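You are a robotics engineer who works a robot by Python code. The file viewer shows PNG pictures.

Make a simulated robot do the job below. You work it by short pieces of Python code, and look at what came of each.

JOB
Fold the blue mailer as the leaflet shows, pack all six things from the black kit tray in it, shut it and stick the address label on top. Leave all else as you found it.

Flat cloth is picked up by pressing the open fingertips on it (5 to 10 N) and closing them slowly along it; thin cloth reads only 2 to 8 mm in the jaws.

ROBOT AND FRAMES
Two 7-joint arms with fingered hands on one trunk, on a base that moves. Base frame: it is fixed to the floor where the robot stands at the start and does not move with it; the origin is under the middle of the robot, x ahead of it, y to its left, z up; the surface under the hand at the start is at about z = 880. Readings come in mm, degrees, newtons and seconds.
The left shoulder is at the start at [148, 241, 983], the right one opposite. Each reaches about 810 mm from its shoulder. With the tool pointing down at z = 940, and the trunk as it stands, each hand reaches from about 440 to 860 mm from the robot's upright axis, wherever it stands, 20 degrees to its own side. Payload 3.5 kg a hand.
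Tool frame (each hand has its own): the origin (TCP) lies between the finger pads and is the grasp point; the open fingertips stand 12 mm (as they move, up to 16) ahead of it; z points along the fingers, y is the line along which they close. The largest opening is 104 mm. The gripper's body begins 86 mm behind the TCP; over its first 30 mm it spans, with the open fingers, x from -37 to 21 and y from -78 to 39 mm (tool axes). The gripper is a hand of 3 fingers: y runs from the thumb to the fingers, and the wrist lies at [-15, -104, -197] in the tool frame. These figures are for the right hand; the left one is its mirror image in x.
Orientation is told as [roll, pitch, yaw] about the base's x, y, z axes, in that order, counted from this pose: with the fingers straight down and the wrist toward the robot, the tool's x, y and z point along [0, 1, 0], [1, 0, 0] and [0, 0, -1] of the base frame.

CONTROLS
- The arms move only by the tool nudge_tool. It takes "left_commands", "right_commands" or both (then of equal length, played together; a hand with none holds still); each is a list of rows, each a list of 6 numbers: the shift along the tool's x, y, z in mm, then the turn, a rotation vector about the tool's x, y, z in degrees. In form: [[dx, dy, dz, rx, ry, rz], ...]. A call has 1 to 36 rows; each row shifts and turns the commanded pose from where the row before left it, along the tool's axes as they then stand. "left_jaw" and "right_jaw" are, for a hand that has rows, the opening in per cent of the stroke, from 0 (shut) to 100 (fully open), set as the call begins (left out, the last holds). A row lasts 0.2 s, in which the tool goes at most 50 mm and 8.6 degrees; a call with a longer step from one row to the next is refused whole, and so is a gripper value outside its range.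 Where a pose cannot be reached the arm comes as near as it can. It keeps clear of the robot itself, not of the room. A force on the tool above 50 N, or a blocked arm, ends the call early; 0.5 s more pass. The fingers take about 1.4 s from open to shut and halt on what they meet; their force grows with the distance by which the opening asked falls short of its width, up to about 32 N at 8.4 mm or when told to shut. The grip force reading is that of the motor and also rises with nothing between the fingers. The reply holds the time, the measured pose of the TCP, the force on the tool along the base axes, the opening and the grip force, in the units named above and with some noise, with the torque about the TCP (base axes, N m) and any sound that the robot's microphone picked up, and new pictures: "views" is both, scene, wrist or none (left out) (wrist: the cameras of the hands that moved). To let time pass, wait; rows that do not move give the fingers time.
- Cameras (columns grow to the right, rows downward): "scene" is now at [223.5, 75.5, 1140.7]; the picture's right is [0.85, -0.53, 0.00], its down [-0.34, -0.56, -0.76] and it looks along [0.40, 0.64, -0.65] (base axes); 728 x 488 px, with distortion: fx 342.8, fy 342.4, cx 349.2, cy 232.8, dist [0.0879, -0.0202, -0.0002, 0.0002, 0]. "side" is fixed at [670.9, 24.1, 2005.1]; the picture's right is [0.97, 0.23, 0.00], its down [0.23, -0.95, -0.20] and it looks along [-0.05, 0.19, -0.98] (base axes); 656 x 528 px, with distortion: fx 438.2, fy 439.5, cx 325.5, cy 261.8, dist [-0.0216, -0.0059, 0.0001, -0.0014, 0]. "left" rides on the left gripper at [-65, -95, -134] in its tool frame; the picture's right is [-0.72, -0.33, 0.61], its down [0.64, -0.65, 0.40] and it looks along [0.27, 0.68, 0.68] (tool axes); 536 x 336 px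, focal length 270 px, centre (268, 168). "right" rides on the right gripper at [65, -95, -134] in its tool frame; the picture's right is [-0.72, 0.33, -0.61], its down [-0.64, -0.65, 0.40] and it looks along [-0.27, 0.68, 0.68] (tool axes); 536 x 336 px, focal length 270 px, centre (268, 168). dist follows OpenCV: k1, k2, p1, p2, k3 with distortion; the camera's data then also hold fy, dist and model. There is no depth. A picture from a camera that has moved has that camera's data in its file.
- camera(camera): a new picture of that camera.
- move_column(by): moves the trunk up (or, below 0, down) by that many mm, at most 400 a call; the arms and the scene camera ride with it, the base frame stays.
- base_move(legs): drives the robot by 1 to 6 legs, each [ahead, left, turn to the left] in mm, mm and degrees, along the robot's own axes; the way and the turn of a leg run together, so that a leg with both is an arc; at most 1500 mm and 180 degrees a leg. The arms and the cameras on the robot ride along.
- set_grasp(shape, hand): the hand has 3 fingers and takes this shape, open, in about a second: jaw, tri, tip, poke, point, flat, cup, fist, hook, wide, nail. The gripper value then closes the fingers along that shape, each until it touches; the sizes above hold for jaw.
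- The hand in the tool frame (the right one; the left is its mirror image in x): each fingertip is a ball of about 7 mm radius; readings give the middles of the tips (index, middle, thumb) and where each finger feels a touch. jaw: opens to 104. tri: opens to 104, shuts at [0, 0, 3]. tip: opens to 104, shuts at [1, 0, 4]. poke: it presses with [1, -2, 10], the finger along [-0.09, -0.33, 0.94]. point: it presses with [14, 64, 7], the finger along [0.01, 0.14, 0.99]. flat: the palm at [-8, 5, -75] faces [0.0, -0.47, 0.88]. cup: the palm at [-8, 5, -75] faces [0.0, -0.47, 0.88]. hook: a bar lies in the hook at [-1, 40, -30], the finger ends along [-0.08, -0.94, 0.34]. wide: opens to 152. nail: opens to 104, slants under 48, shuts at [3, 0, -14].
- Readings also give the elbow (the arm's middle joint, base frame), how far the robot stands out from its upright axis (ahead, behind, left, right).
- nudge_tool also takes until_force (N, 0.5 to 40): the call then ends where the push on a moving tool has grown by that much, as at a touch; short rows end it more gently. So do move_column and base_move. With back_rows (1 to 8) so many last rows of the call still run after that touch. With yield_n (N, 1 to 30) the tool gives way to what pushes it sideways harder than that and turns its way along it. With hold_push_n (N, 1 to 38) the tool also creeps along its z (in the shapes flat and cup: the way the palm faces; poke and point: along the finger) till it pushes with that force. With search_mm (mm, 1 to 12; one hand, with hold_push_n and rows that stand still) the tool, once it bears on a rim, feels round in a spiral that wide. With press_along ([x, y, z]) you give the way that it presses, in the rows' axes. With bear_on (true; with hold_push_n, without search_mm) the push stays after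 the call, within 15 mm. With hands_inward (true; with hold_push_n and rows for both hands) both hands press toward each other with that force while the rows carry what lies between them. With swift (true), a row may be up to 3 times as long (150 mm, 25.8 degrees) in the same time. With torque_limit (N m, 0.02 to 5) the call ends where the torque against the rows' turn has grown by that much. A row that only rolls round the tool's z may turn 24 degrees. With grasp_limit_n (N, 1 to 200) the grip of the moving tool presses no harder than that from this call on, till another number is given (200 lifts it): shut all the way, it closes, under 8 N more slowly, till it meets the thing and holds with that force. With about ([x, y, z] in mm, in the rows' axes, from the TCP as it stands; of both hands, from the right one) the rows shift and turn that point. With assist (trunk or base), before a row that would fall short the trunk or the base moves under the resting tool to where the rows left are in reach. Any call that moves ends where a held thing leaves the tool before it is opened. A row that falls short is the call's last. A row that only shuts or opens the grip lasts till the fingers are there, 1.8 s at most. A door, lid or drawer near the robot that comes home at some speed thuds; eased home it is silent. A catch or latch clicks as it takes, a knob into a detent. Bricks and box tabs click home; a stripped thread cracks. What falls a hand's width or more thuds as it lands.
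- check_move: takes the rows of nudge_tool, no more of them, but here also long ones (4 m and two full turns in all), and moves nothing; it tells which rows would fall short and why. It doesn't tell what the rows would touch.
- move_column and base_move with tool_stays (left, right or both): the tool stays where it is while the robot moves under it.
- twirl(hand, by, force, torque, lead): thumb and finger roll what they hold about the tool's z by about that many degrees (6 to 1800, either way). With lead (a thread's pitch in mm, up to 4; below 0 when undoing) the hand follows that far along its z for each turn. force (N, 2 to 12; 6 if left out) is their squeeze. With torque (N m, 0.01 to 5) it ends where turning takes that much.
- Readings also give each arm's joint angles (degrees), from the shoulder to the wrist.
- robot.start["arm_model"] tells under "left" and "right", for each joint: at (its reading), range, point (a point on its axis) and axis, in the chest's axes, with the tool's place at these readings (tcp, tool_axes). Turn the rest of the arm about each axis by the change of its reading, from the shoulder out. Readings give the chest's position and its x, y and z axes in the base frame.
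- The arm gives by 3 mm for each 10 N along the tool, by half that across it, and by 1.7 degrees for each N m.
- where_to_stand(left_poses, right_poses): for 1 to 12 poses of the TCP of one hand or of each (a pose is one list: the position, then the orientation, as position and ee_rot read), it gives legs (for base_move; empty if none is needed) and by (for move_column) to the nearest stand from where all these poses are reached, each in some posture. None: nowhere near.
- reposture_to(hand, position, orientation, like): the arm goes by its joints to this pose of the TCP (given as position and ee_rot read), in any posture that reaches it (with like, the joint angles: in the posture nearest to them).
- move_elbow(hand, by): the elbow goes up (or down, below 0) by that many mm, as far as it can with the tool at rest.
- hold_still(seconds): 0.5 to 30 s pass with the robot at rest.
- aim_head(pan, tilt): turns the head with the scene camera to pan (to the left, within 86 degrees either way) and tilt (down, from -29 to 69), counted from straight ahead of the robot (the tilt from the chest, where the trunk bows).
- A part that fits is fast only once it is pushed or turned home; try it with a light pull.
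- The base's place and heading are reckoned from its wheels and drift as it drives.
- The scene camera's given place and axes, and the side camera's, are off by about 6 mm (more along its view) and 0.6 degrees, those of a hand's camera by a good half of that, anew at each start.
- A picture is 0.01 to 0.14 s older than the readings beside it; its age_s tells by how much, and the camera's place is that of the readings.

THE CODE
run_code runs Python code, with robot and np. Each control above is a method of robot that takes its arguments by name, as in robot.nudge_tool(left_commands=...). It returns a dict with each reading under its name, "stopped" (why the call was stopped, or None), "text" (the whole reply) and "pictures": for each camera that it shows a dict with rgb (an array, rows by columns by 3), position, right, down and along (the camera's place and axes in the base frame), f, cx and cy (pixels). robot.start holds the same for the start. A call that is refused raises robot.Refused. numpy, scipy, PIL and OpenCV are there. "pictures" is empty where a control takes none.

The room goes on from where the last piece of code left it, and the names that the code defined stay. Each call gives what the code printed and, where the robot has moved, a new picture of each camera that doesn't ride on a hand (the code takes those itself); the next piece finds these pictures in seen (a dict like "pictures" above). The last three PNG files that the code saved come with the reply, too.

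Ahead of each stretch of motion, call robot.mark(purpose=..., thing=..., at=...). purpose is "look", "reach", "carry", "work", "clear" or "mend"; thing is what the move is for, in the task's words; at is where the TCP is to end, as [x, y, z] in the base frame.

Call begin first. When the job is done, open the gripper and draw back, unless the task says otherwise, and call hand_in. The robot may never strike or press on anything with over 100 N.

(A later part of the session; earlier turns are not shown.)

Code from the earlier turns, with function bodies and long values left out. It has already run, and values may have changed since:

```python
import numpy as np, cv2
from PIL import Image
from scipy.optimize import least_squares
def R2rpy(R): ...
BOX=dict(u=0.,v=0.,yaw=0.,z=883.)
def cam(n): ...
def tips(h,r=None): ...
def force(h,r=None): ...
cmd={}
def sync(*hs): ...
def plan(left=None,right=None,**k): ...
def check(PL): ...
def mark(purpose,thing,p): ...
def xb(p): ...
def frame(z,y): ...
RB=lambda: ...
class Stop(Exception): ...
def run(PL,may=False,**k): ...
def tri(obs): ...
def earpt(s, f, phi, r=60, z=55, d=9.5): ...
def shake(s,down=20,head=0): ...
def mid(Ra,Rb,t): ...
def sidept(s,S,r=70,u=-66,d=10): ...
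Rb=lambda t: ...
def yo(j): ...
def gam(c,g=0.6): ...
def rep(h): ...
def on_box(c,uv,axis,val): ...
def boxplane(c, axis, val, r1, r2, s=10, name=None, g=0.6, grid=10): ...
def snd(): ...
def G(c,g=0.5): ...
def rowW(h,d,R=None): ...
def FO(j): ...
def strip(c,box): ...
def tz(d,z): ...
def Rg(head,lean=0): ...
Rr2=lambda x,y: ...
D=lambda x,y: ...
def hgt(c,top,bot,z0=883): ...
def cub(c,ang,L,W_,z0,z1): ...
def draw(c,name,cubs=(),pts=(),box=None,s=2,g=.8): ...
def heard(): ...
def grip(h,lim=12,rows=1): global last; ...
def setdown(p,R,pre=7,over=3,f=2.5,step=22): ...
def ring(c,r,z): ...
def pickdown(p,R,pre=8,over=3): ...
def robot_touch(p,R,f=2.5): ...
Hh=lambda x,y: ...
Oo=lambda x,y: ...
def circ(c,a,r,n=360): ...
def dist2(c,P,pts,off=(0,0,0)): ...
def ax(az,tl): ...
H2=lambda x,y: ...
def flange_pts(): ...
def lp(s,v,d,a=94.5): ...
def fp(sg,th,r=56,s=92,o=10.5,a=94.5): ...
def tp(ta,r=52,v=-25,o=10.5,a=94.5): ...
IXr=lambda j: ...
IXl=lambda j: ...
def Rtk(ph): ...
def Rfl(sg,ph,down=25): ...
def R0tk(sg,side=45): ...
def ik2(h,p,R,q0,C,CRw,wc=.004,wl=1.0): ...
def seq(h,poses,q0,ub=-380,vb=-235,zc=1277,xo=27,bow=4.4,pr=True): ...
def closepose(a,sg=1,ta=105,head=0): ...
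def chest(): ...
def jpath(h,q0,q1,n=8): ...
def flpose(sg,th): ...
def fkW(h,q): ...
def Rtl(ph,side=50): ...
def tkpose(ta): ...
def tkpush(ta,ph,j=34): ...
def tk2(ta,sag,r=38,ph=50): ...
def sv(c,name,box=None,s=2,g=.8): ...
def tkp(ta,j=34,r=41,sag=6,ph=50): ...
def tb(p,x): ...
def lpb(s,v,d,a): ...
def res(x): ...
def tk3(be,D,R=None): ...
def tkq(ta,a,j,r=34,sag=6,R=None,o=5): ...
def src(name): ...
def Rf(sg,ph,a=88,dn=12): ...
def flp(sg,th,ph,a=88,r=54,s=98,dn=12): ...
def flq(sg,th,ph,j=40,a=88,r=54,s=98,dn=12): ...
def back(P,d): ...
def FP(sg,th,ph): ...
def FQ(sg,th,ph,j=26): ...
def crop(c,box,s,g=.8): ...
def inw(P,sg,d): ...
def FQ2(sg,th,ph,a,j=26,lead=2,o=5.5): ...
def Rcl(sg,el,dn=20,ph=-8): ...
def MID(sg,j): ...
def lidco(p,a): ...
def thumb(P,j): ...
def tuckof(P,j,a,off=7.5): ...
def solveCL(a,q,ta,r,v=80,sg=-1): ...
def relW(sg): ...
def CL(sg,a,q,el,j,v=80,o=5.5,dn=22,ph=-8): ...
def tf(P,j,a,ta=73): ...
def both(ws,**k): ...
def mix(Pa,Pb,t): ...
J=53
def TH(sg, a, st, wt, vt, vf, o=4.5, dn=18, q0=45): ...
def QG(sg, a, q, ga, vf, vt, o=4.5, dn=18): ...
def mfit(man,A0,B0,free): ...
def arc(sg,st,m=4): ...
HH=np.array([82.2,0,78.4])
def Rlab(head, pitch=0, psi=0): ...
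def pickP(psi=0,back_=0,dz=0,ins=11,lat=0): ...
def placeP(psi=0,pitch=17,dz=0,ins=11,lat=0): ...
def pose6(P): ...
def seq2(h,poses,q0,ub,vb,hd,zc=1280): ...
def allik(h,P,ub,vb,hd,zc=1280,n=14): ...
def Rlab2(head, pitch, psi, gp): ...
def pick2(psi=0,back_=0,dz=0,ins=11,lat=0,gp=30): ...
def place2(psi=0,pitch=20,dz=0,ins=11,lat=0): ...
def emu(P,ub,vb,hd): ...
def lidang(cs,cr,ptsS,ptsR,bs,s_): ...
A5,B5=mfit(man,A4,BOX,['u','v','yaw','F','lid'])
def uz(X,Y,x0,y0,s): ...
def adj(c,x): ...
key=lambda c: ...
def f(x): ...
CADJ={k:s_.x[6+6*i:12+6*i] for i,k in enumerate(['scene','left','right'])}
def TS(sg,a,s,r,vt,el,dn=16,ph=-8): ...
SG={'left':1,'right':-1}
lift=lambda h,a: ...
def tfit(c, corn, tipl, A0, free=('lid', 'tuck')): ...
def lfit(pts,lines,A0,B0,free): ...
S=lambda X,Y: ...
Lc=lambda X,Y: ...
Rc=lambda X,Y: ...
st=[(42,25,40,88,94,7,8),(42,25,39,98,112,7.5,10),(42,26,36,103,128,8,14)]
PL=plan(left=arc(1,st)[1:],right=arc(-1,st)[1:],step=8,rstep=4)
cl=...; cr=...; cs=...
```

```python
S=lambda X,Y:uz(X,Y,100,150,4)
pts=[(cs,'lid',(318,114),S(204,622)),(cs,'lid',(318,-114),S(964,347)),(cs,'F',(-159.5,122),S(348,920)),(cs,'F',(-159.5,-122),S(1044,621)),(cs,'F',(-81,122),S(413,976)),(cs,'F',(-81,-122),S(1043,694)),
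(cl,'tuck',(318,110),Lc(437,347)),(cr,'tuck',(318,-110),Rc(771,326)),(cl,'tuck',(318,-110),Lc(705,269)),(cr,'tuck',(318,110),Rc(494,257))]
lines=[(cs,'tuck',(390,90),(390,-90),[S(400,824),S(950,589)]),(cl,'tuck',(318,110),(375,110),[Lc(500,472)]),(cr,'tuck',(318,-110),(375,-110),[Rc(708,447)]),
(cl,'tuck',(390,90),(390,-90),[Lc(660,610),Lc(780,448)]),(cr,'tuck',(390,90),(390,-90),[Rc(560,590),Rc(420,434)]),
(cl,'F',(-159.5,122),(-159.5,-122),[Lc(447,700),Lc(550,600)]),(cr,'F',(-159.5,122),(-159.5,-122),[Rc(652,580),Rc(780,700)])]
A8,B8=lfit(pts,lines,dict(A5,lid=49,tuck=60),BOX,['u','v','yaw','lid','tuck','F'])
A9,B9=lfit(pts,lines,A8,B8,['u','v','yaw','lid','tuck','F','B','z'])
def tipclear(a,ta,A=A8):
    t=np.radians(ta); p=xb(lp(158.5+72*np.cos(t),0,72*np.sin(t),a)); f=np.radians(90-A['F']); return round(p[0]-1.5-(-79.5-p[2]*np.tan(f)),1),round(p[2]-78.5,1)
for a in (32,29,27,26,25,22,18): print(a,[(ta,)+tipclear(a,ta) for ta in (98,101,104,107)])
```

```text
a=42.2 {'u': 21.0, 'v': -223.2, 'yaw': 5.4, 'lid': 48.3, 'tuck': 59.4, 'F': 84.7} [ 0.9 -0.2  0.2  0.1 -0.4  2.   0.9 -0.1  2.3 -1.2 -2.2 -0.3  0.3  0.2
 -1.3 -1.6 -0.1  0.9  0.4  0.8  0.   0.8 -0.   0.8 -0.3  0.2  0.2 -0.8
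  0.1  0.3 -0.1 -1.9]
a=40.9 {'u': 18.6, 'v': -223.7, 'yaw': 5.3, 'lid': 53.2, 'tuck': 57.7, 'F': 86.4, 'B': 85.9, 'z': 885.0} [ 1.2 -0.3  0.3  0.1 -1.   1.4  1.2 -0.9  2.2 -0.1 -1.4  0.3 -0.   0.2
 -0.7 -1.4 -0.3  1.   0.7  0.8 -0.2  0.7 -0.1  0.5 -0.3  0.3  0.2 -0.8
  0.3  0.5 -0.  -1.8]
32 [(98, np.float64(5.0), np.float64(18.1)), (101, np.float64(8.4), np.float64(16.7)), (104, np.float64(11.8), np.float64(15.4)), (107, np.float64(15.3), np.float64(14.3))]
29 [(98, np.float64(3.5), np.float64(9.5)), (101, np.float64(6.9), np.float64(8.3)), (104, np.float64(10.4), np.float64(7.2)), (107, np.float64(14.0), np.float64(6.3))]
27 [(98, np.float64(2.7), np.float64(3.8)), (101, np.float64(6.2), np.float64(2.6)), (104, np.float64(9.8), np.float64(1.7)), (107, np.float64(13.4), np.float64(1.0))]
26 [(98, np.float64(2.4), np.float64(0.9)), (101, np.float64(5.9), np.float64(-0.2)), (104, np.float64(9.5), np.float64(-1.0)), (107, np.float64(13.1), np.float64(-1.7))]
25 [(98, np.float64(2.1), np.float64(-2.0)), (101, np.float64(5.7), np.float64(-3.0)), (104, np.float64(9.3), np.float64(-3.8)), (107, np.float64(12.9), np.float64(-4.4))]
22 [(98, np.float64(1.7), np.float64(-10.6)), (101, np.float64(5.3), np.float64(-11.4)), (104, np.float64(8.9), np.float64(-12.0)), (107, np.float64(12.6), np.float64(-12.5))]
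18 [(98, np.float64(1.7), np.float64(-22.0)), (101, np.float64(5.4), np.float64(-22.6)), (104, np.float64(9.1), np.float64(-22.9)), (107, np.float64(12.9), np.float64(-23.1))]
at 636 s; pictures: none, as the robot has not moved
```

```python
BOX.update(u=20,v=-223.4,yaw=5.35,z=883); HH[:]=[83.5,0,78.4]
def TG(sg,a,ta,r,off,o,vf,vt,dn=18,info=False):
    t=np.radians(ta); al=r*np.cos(t)+off*np.sin(t); d=r*np.sin(t)-off*np.cos(t)
    def f(x):
        l=lidco(thumb(CL(sg,a,x[0],x[1],J,vf,o,dn,x[2]),J),a); return [l[0]-al,l[2]-d,sg*l[1]-vt]
    x=least_squares(f,[25,ta/2-a+20,-8]).x
    if info: return x
    return CL(sg,a,x[0],x[1],J,vf,o,dn,x[2])
T0=[(41.8,59,52,17,12,108,124),(41.8,59,52,15,12,87,91)]
T1=[(41.8,59,52,15,12,87,91),(40.5,64,52,8.7,12,85,89),(36,84,52,8.7,11,84,88),(31,101,52,8.7,9,84,88),(28,105,52,8.7,7.5,84,88),(24,104,51,8.7,7,84,88)]
for w in T0+T1[1:]:
    P=TG(1,*w); print(w,TG(1,*w,info=True).round(0),'thumb box',xb(thumb(P,J)).round(0),'index',lidco(P[0]+P[1]@[-6,yo(J),4],w[0]).round(0))
qq=TG(1,*T1[-1],info=True)[0]
T2=[(20,qq,42,84,88,7),(10,qq,19,84,88,6.5),(0,qq,-5,84,88,6)]
for w in T2:
    P=QG(1,*w); print(w,'thumb box',xb(thumb(P,J)).round(0),R2rpy(P[1]).round(0))
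WW={h:[TG(SG[h],*w) for w in T0+T1[1:]]+[QG(SG[h],*w) for w in T2] for h in SG}
check(plan(left=WW['left'],right=WW['right'],step=14,rstep=5))
PL=plan(left=WW['left'][:2],right=WW['right'][:2],step=11,rstep=4,blend=4)
if check(PL):
    mark('mend','lid of the mailer',WW['left'][-1][0])
    run(PL)
    cs=adj(cam('scene'),CADJ['scene']); cl=adj(cam('left'),CADJ['left']); cr=adj(cam('right'),CADJ['right'])
    sv(cs,'a.png',(100,150,420,410),4,.6); sv(cl,'b.png',(136,100,536,336),3,.6); sv(cr,'c.png',(0,100,400,336),3,.6)
```

```text
(41.8, 59, 52, 17, 12, 108, 124) [  8.  11. -15.] thumb box [-89. 124. 185.] index [  5. 104. -21.]
(41.8, 59, 52, 15, 12, 87, 91) [12. 11. -5.] thumb box [-89.  91. 183.] index [  2.  82. -22.]
(40.5, 64, 52, 8.7, 12, 85, 89) [14. 19. -5.] thumb box [-88.  89. 169.] index [  0.  80. -20.]
(36, 84, 52, 8.7, 11, 84, 88) [20. 34. -5.] thumb box [-86.  88. 139.] index [ -5.  80. -16.]
(31, 101, 52, 8.7, 9, 84, 88) [36. 39. -6.] thumb box [-78.  88. 114.] index [-20.  80. -14.]
(28, 105, 52, 8.7, 7.5, 84, 88) [43. 39. -6.] thumb box [-77.  88. 104.] index [-27.  80. -14.]
(24, 104, 51, 8.7, 7, 84, 88) [44. 41. -6.] thumb box [-79.  88.  94.] index [-29.  80. -14.]
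(20, np.float64(43.55858120843465), 42, 84, 88, 7) thumb box [-88.  88.  98.] [-72. -31.   0.]
(10, np.float64(43.55858120843465), 19, 84, 88, 6.5) thumb box [-98.  88.  94.] [-72. -18.   0.]
(0, np.float64(43.55858120843465), -5, 84, 88, 6) thumb box [-102.   88.   91.] [-72.  -4.   1.]
check(23 rows): every row is in reach
check(7 rows): every row is in reach
t 637.5 stopped: None
  l [ -41.5 -139.5 1073.3] rpy [-71.9 -10.6   0.4] F [-0.2  1.3 -0.1] w 55.0 g 0.2 q [-5, 61, -28, 138, 22, -8, 93] tips [[-9, -145, 1084], [-6, -140, 1069], [-77, -143, 1066]]
  r [ -23.6 -317.7 1073.1] rpy [ 71.6 -10.3  10.2] F [ 0.1 -0.   0.5] w 54.8 g 0.1 q [16, 64, -43, 130, 110, -7, 11] tips [[7, -306, 1083], [12, -311, 1068], [-58, -321, 1066]]
  > left joints allow a turn about the tool's z of: [280.0, -10.0]
  > right joints allow a turn about the tool's z of: [0.0, -200.0]
at 637 s; pictures: scene, side, a.png, b.png, c.png
```

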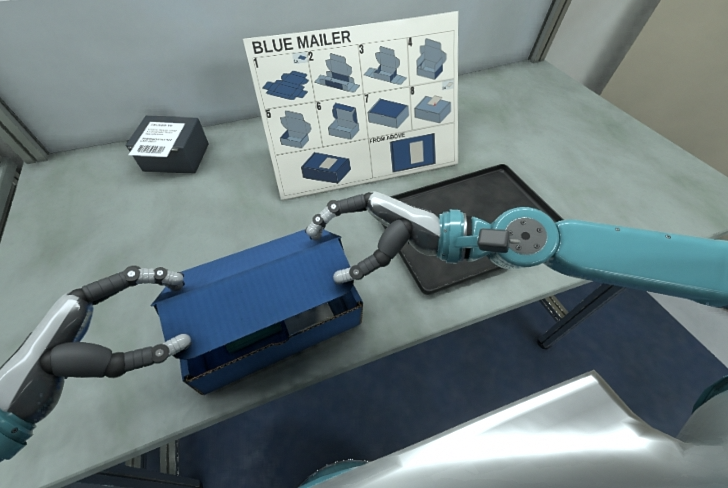

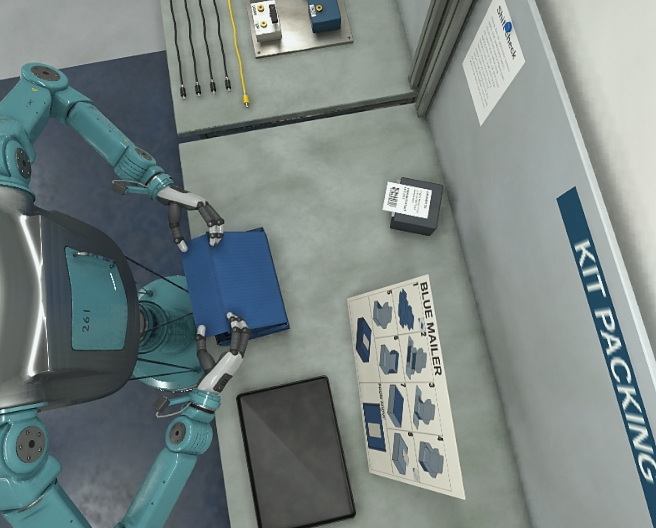

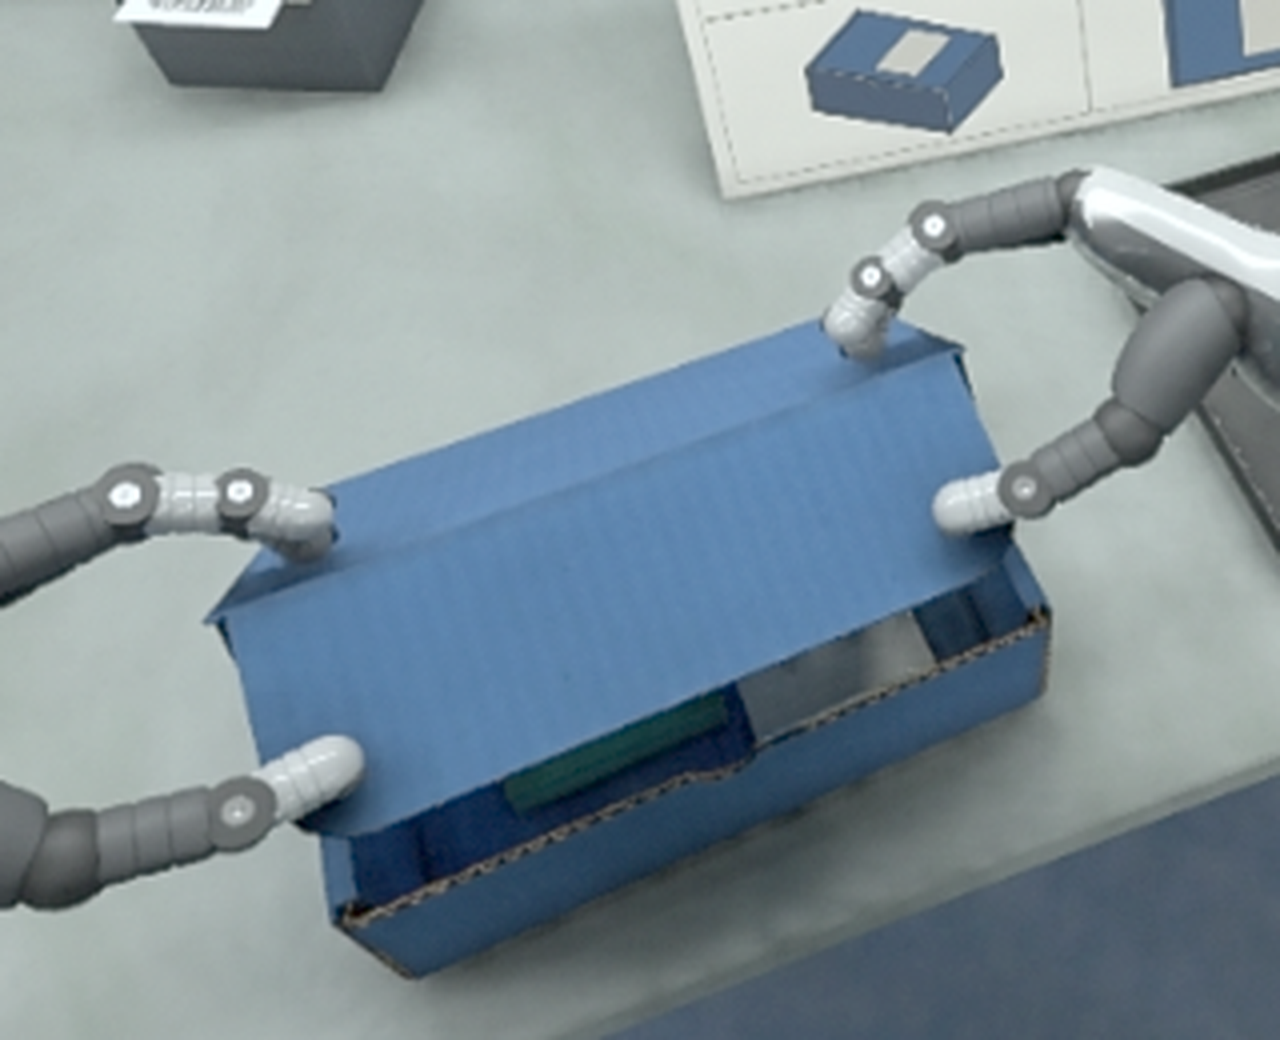

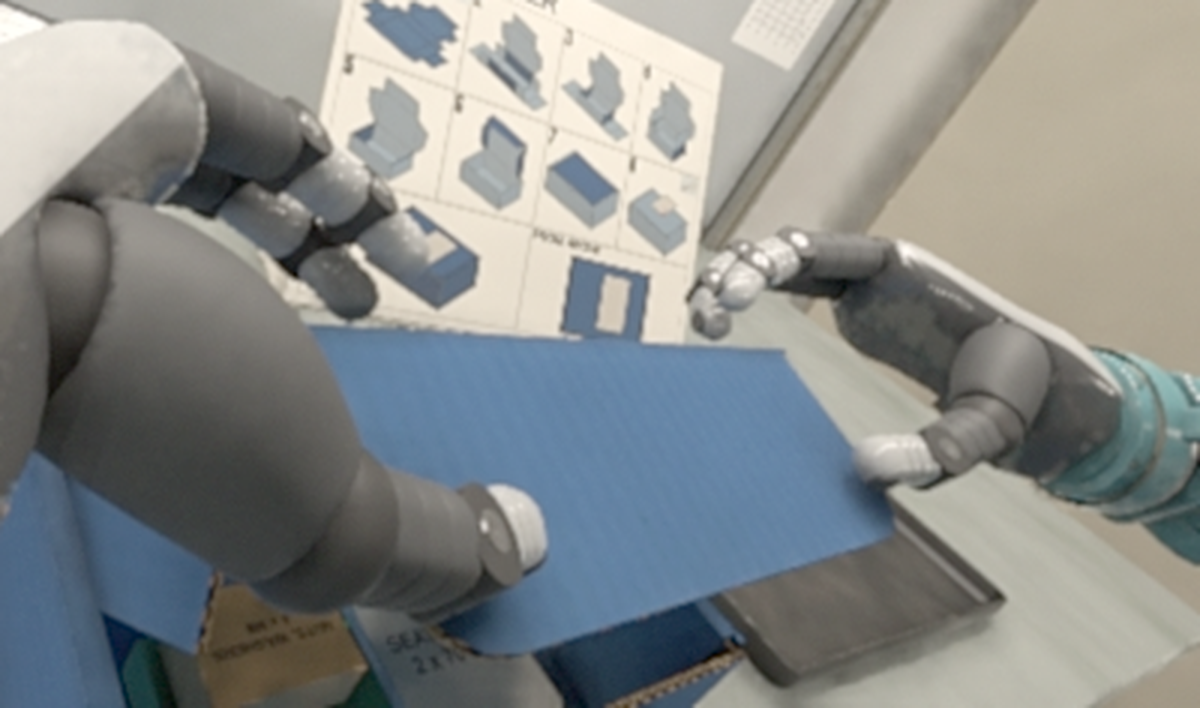

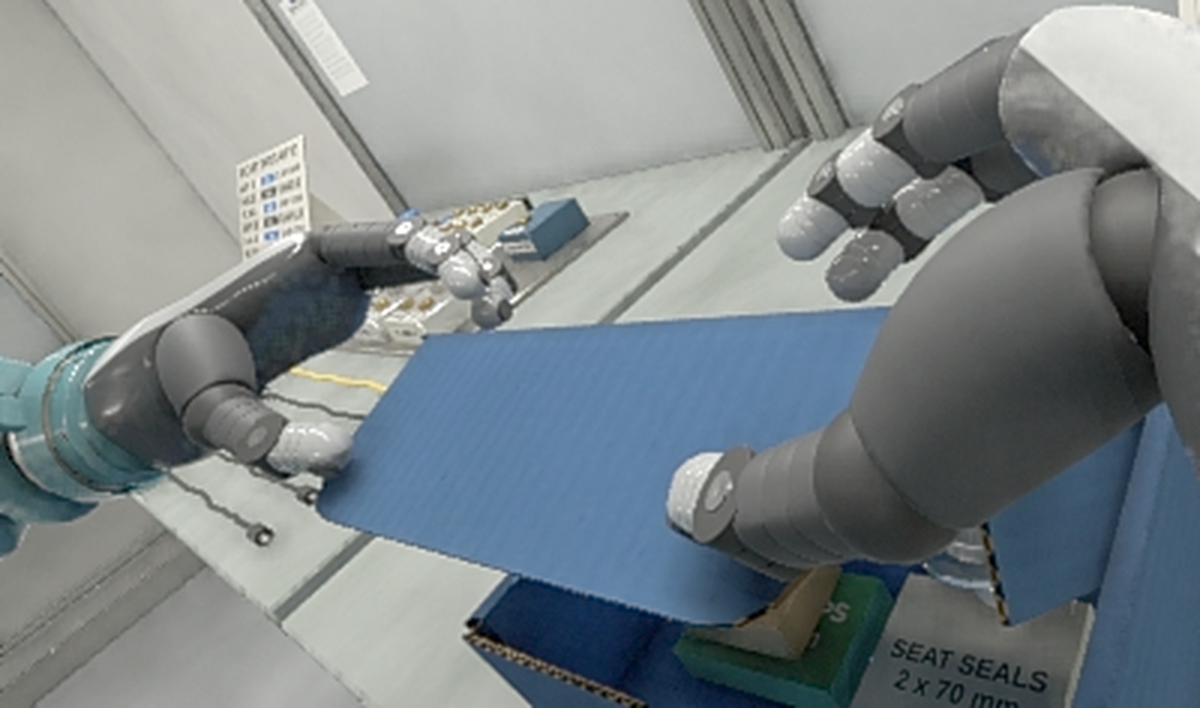

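```python
R1=[(41.3,60,52,11.5,12,86,90),(40,66,52,8.7,12,85,89),(38.5,73,52,8.7,12,84,88),(37,80,52,8.7,11.5,84,88),(35,88,52,8.7,11,84,88),(33,95,52,8.7,10,84,88),(31,101,52,8.7,9,84,88),(28.5,105,52,8.7,7.5,84,88),(26,105,52,8.7,7,84,88),(24,104,51,8.7,7,84,88)]
R2=[(21.5,qq,47,84,88,7),(18,qq,38,84,88,7),(14,qq,28,84,88,7),(10,qq,19,84,88,6.5),(6,qq,9.5,84,88,6.5),(3,qq,2.5,84,88,6.5),(1.5,qq,-1,84,88,6.5)]
PL={h:[TG(SG[h],*w) for w in R1]+[QG(SG[h],*w) for w in R2] for h in SG}
print([xb(thumb(P,J))[[0,2]].round(0).tolist() for P in PL['left']])
if check(PL):
    r=run(PL,may=True)
    if r['stopped'] and 'left' in str(r['stopped']) and max(np.linalg.norm(force(h)) for h in SG)<8:
        sync(); k=int(np.argmin([np.linalg.norm(P[0]-cmd['left'][0]) for P in PL['left']])); print('go on from',k)
        if 9<=k<len(PL['left'])-1: r=run({h:PL[h][k+1:] for h in SG},may=True)
    cs=adj(cam('scene'),CADJ['scene']); cl=adj(cam('left'),CADJ['left']); cr=adj(cam('right'),CADJ['right'])
    sv(cs,'a.png',(100,150,420,410),4,.6); sv(cl,'b.png',(136,100,536,336),3,.6); sv(cr,'c.png',(0,100,400,336),3,.6)
```

```text
[[-89.0, 177.0], [-88.0, 165.0], [-88.0, 155.0], [-87.0, 145.0], [-85.0, 133.0], [-82.0, 123.0], [-78.0, 114.0], [-76.0, 105.0], [-77.0, 98.0], [-79.0, 94.0], [-85.0, 97.0], [-90.0, 96.0], [-95.0, 96.0], [-98.0, 94.0], [-101.0, 93.0], [-102.0, 92.0], [-102.0, 91.0]]
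check(17 rows): every row is in reach
t 641.3 stopped: None
  l [ -54.6 -142.6  981.2] rpy [-72.   -6.5   0.5] F [0.4 1.1 5.9] w 54.8 g 0.2 q [-6, 55, -37, 125, 17, 1, 89] tips [[-21, -148, 990], [-18, -143, 974], [-90, -145, 977]]
  r [ -38.2 -316.4  980.9] rpy [72.  -6.4 10. ] F [ 0.7 -0.8  6.4] w 54.9 g 0.1 q [-2, 48, -30, 118, 114, -20, -7] tips [[-7, -304, 989], [-3, -310, 974], [-73, -320, 976]]
  > left_touch: [-, [13.7, 34.7, 11.7], -]
  > right_touch: [-, [-13.9, 33.7, 11.8], -]
  > left joints allow a turn about the tool's z of: [360.0, -200.0]
  > right joints allow a turn about the tool's z of: [0.0, -180.0]
at 642 s; pictures: scene, side, a.png, b.png, c.png
```

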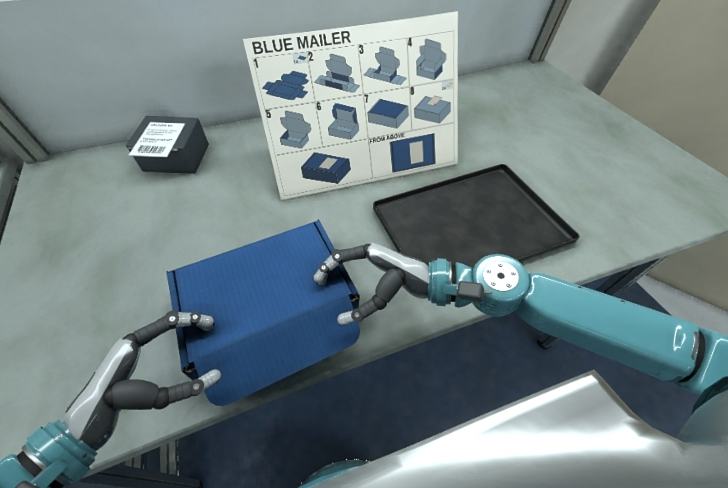

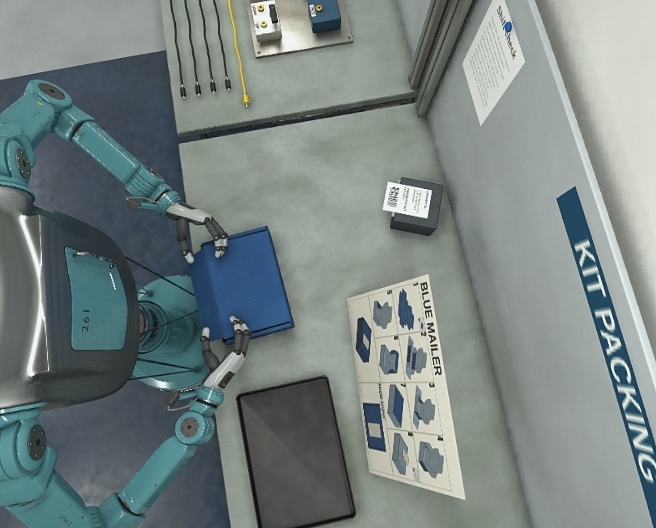

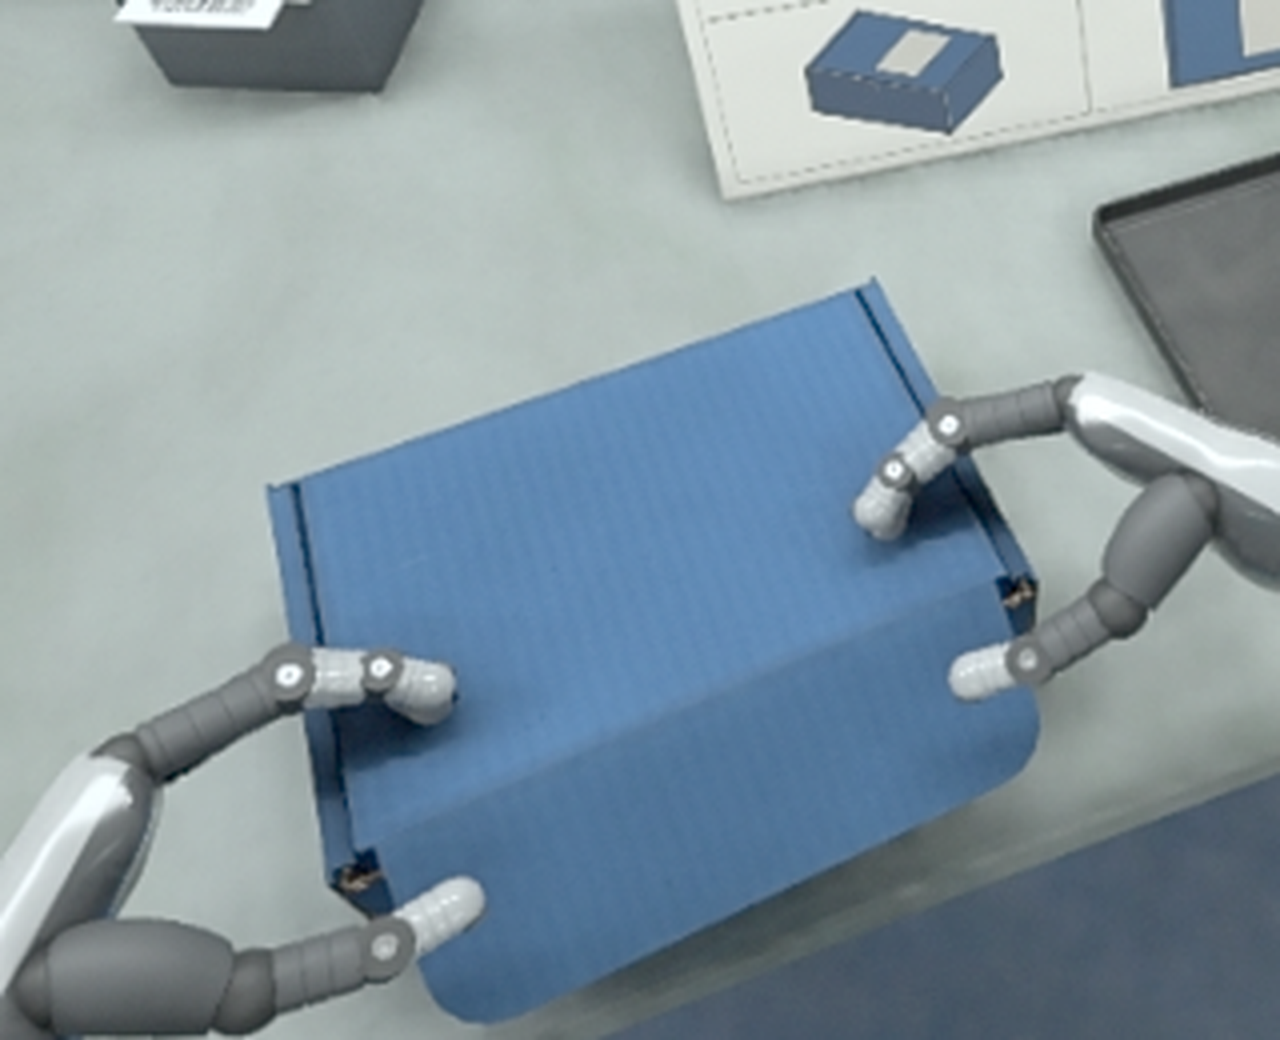

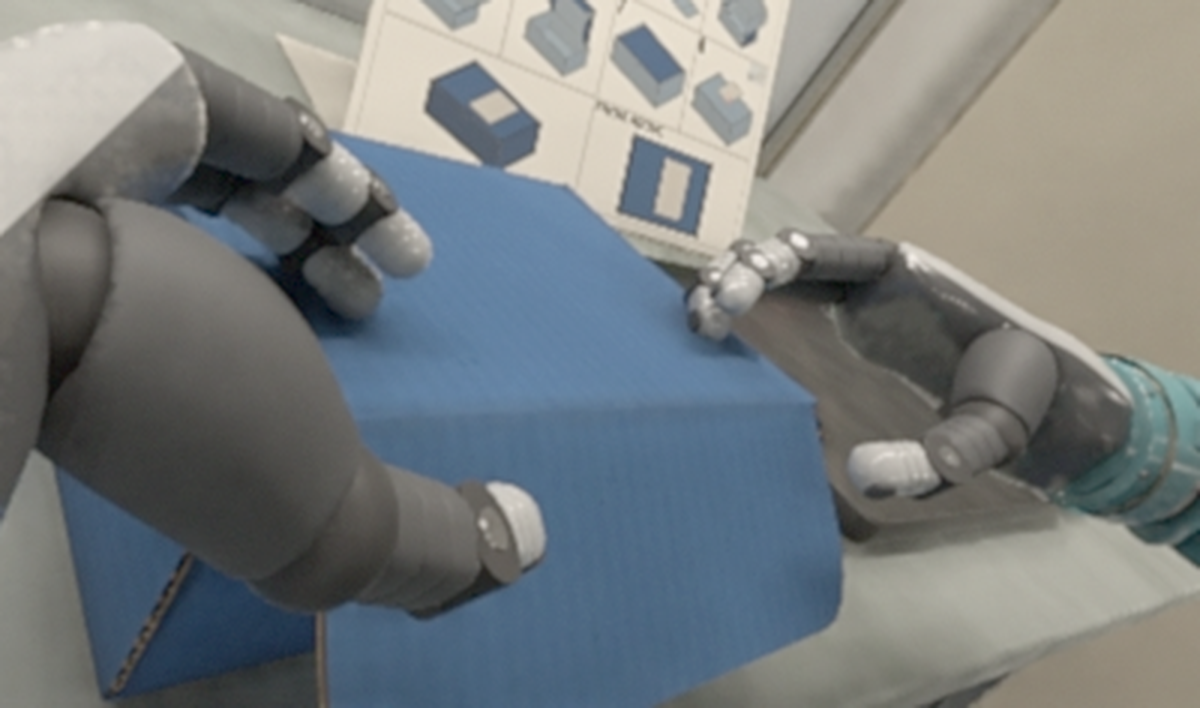

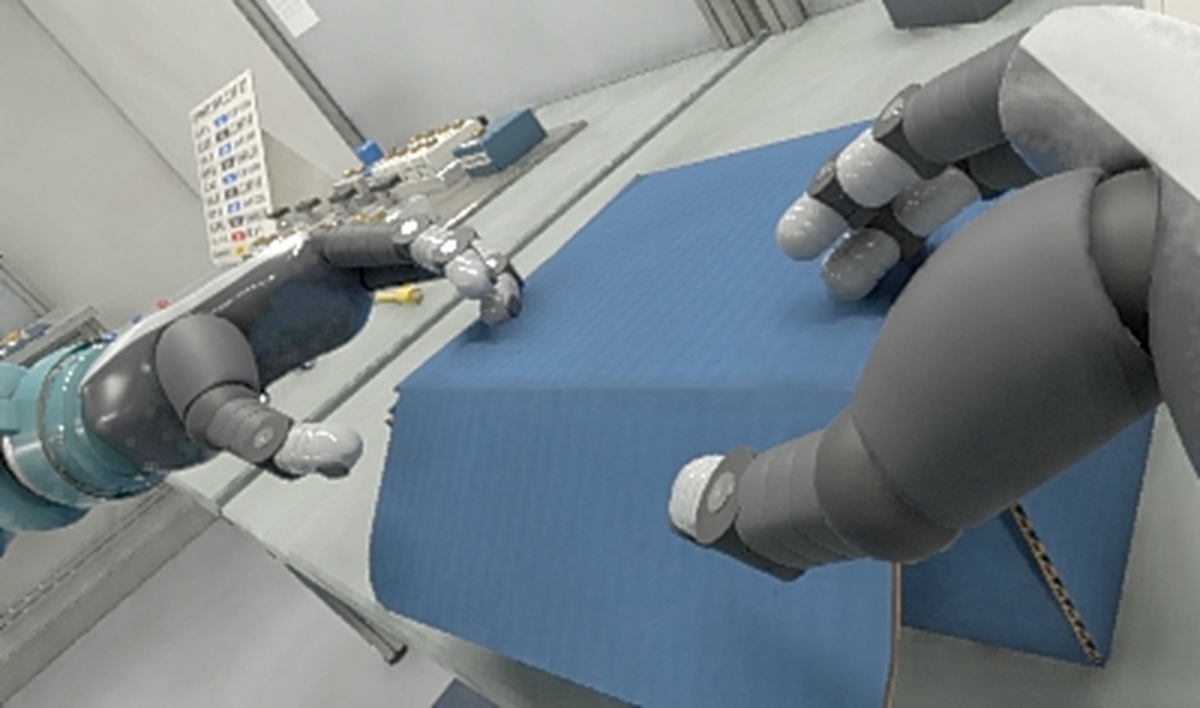

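```python
pts=[(cs,'SL',(81,203),S(268,486)),(cs,'SR',(81,-203),S(876,277)),(cs,'F',(-159.5,122),S(347,886)),(cs,'F',(-159.5,-122),S(1030,594)),(cs,'lid',(318,114),S(356,852)),(cs,'lid',(318,-114),S(1010,574)),
(cl,'tuck',(318,-110),Lc(812,402)),(cr,'tuck',(318,110),Rc(399,390)),(cl,'SL',(-81,124.5),Lc(108,697)),(cr,'SR',(-81,-124.5),Rc(1103,665))]
lines=[(cs,'tuck',(390,90),(390,-90),[S(540,1008),S(980,798)]),(cl,'tuck',(390,90),(390,-90),[Lc(670,702),Lc(810,637)]),(cr,'tuck',(390,90),(390,-90),[Rc(410,620),Rc(630,705)])]
A8,B8=lfit(pts,lines,dict(A5,lid=87,tuck=40,B=90.5,F=89),BOX,['u','v','yaw','lid','tuck','F'])
BOX.update(u=float(B8['u']),v=float(B8['v']),yaw=float(B8['yaw'])); HH[:]=[82,0,78.4]
print([lidco(tips(h)[1],3).round(0) for h in SG])
st=[(12,30,8,86,92,7,18),(22,27,28,100,126,9,14)]
PL=plan(left=[QG(1,*w) for w in st],right=[QG(-1,*w) for w in st],step=14,rstep=4,blend=6)
print([xb(thumb(P,J)).round(0).tolist() for P in PL['left']])
if check(PL):
    mark('mend','lid of the mailer (tuck outside the front wall)',PL['left'][-1][0])
    run(PL,may=True)
    cs=adj(cam('scene'),CADJ['scene']); cl=adj(cam('left'),CADJ['left']); cr=adj(cam('right'),CADJ['right'])
    sv(cs,'a.png',(100,150,420,410),4,.6); sv(cl,'b.png',(136,100,536,336),3,.6); sv(cr,'c.png',(0,100,400,336),3,.6)
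```

```text
a=2.7 {'u': 30.5, 'v': -222.4, 'yaw': 5.6, 'lid': 86.8, 'tuck': 41.2, 'F': 87.1} [ 0.2 -0.  -0.7  0.7 -1.3  0.6  0.7 -1.2  0.2 -0.9 -1.1 -0.5  0.5  0.2
  1.2  0.   1.7  0.2 -1.4  0.  -0.  -0.2 -0.5  0.8  0.2 -0.1]
[array([-35.,  84.,  -6.]), array([-34., -83.,  -6.])]
[[-112.0, 90.0, 99.0], [-113.0, 91.0, 112.0], [-112.0, 96.0, 118.0], [-110.0, 103.0, 121.0], [-108.0, 110.0, 123.0], [-106.0, 116.0, 126.0], [-103.0, 122.0, 128.0], [-102.0, 126.0, 129.0]]
check(8 rows): every row is in reach
t 643.6 stopped: None
  l [ -49.4 -114.1 1020.9] rpy [-75.6 -14.5 -17.3] F [-0.  -0.1  0.1] w 54.5 g 0.0 q [28, 68, -66, 114, 10, 28, 107] tips [[-21, -129, 1034], [-15, -127, 1018], [-83, -106, 1012]]
  r [ -26.7 -341.4 1021.3] rpy [ 76.  -14.   27.9] F [-0.7  0.6  1.3] w 54.9 g 0.1 q [8, 43, -23, 104, 129, -52, -20] tips [[-2, -321, 1034], [5, -324, 1018], [-58, -354, 1012]]
  > left joints allow a turn about the tool's z of: [340.0, -30.0]
  > right joints allow a turn about the tool's z of: [210.0, -130.0]
at 644 s; pictures: scene, side, a.png, b.png, c.png
```

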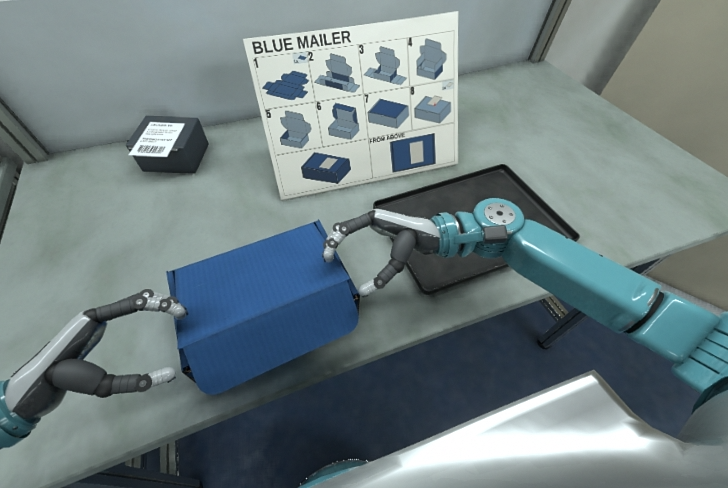

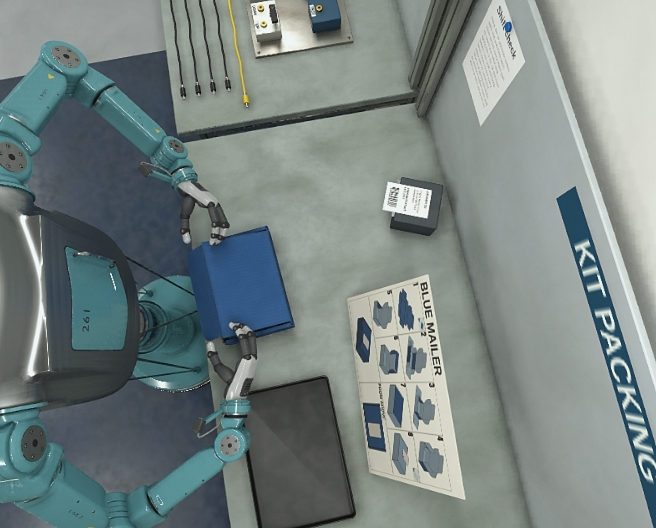

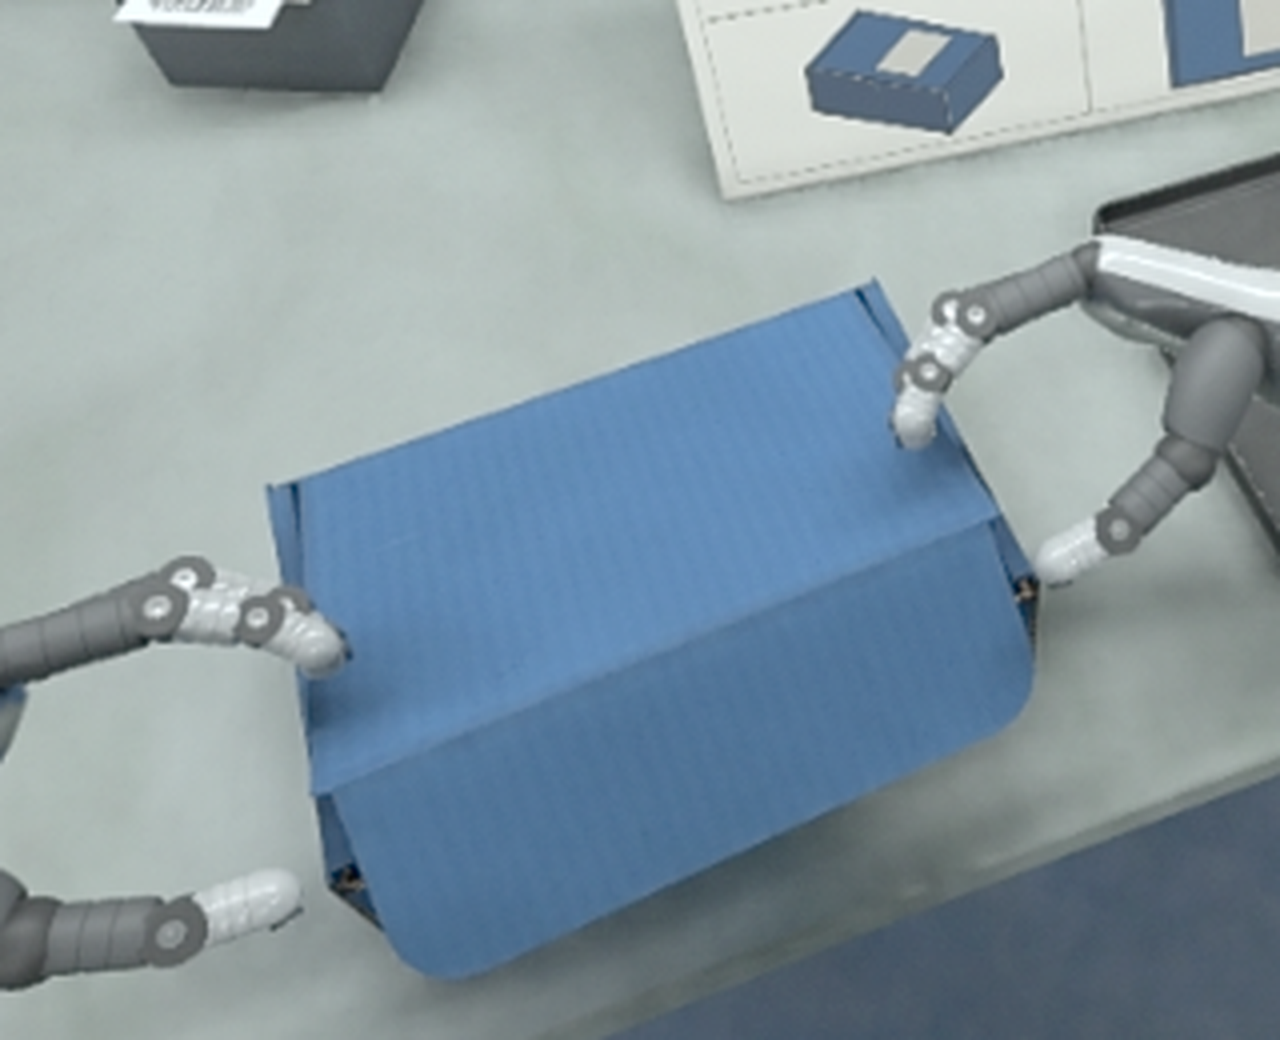

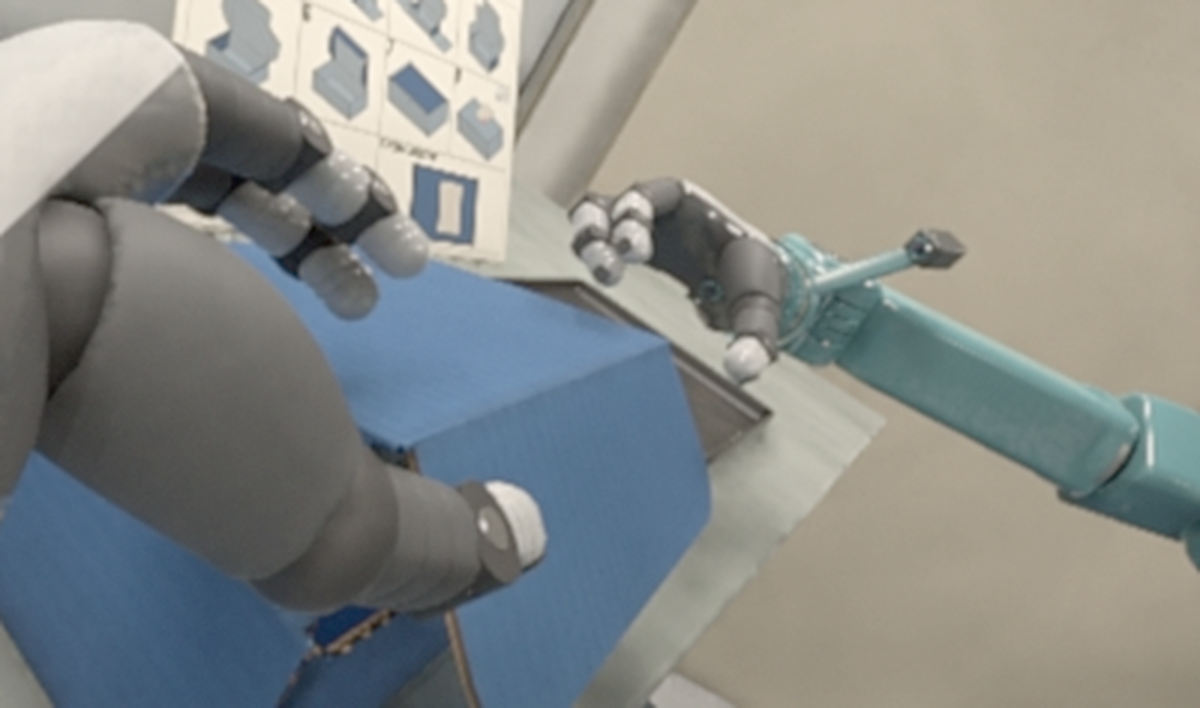

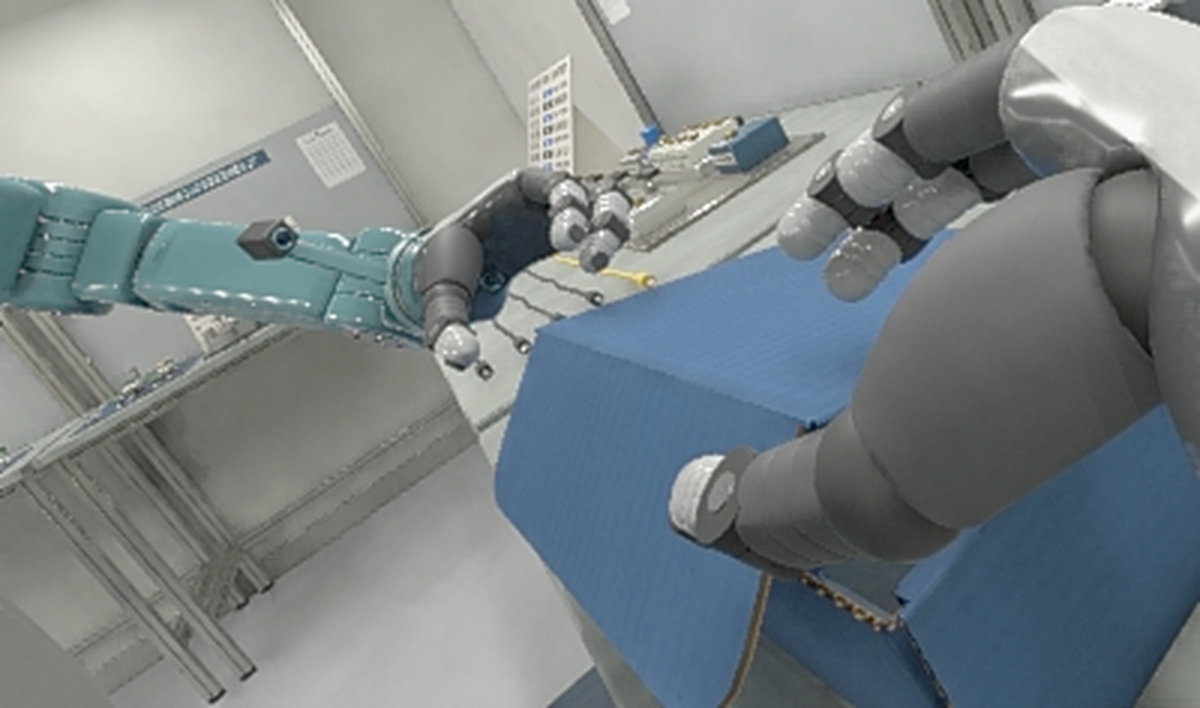

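```python
pts=[(cs,'SL',(81,203),S(268,486)),(cs,'SR',(81,-203),S(876,277)),(cs,'F',(-159.5,122),S(347,886)),(cs,'F',(-159.5,-122),S(1030,594)),(cs,'lid',(318,114),S(314,796)),(cs,'lid',(318,-114),S(1000,514)),
(cl,'tuck',(318,-110),Lc(668,346)),(cr,'tuck',(318,110),Rc(538,333)),(cl,'tuck',(318,110),Lc(410,450)),(cr,'tuck',(318,-110),Rc(803,426)),(cl,'F',(-159.5,122),Lc(335,652)),(cr,'F',(-159.5,-122),Rc(878,626))]
lines=[(cs,'tuck',(390,90),(390,-90),[S(500,967),S(970,741)]),(cl,'tuck',(390,90),(390,-90),[Lc(585,700),Lc(695,545)]),(cr,'tuck',(390,90),(390,-90),[Rc(510,525),Rc(675,700)]),(cl,'tuck',(318,110),(375,110),[Lc(462,660)]),(cr,'tuck',(318,-110),(375,-110),[Rc(758,620)])]
A8,B8=lfit(pts,lines,dict(A5,lid=76,tuck=60,B=89.5,F=87),BOX,['u','v','yaw','lid','tuck','F'])
A9,B9=lfit(pts,lines,A8,B8,['u','v','yaw','lid','tuck','F','B','z'])
```

```text
a=14.4 {'u': 30.6, 'v': -222.4, 'yaw': 5.9, 'lid': 76.1, 'tuck': 55.2, 'F': 86.9} [-0.1  0.4 -1.   0.5 -1.   1.2  0.9 -1.4  0.7  0.1 -0.2 -0.2 -1.3 -1.2
  1.1  1.1  0.2 -0.2 -0.2  0.8  3.2 -2.  -2.4 -1.5 -0.2  0.9 -3.1 -2.1
 -0.7  4.8 -0.7  0.5]
a=15.4 {'u': 33.4, 'v': -221.9, 'yaw': 5.9, 'lid': 72.5, 'tuck': 56.4, 'F': 85.7, 'B': 92.1, 'z': 880.4} [ 0.1  0.  -1.7  0.4 -0.5  1.2  0.4 -1.1  0.5  0.3 -0.4 -0.2 -1.3 -1.2
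  1.   1.   0.2 -0.1 -0.5  0.6  0.1 -0.1  0.3  0.  -0.2  0.8 -3.1 -2.2
 -0.7  4.7 -0.5  0.6]
at 644 s; pictures: none, as the robot has not moved
```

```python
BOX.update(u=32,v=-222.2,yaw=5.9,z=882); HH[:]=[80.3,0,78.4]
print([lidco(tips(h)[2],15).round(0) for h in SG])
W1={h:[TS(SG[h],15,170,0,134,18,ph=-14),TS(SG[h],15,143,4,132,22),TS(SG[h],15,143,4,120.3,22)] for h in SG}
PL=plan(left=W1['left'],right=W1['right'],step=9,rstep=4,blend=3)
print([lidco(thumb(P,J),15).round(0).tolist() for P in PL['left']])
if check(PL):
    mark('mend','lid of the mailer',PL['left'][-1][0])
    for h in PL: PL[h]=PL[h]+[PL[h][-1]]*2
    run(PL,may=True)
    print([lidco(tips(h)[2],15).round(0) for h in SG])
    im=np.hstack([G(cam('left'),.7),G(cam('right'),.7)]); Image.fromarray(im).resize((1608,504),Image.LANCZOS).save('c.png')
```

```text
[array([ 31., 127.,  -2.]), array([  32., -122.,   -2.])]
[[28.0, 128.0, -2.0], [22.0, 130.0, -1.0], [16.0, 133.0, -0.0], [9.0, 134.0, 0.0], [1.0, 133.0, 2.0], [-7.0, 133.0, 3.0], [-15.0, 131.0, 4.0], [-16.0, 125.0, 4.0], [-16.0, 120.0, 4.0]]
check(9 rows): every row is in reach
t 646.3 stopped: None
  l [  -6.6 -105.5 1007.2] rpy [-73.6 -21.8  -2.3] F [0.7 6.  0.7] w 55.8 g 0.1 q [11, 61, -49, 113, 27, 22, 80] tips [[23, -112, 1024], [30, -108, 1009], [-39, -107, 992]]
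  r [  19.5 -345.1 1007. ] rpy [ 73.4 -21.4  14.3] F [ 0.3 -5.2  0.1] w 55.3 g 0.1 q [4, 38, -18, 102, 127, -42, -29] tips [[47, -332, 1023], [54, -336, 1009], [-14, -351, 992]]
  > left_mean force: [-2.65, 5.02, 0.7]
  > left_touch: [-, -, [-2.8, -40.8, 11.1]]
  > right_mean force: [2.41, -4.77, 0.46]
  > right_touch: [-, -, [2.9, -41.0, 11.6]]
  > left joints allow a turn about the tool's z of: [360.0, -210.0]
  > right joints allow a turn about the tool's z of: [30.0, -150.0]
[array([-16., 122.,   5.]), array([ -16., -124.,    6.])]
at 648 s; pictures: scene, side, c.png
```

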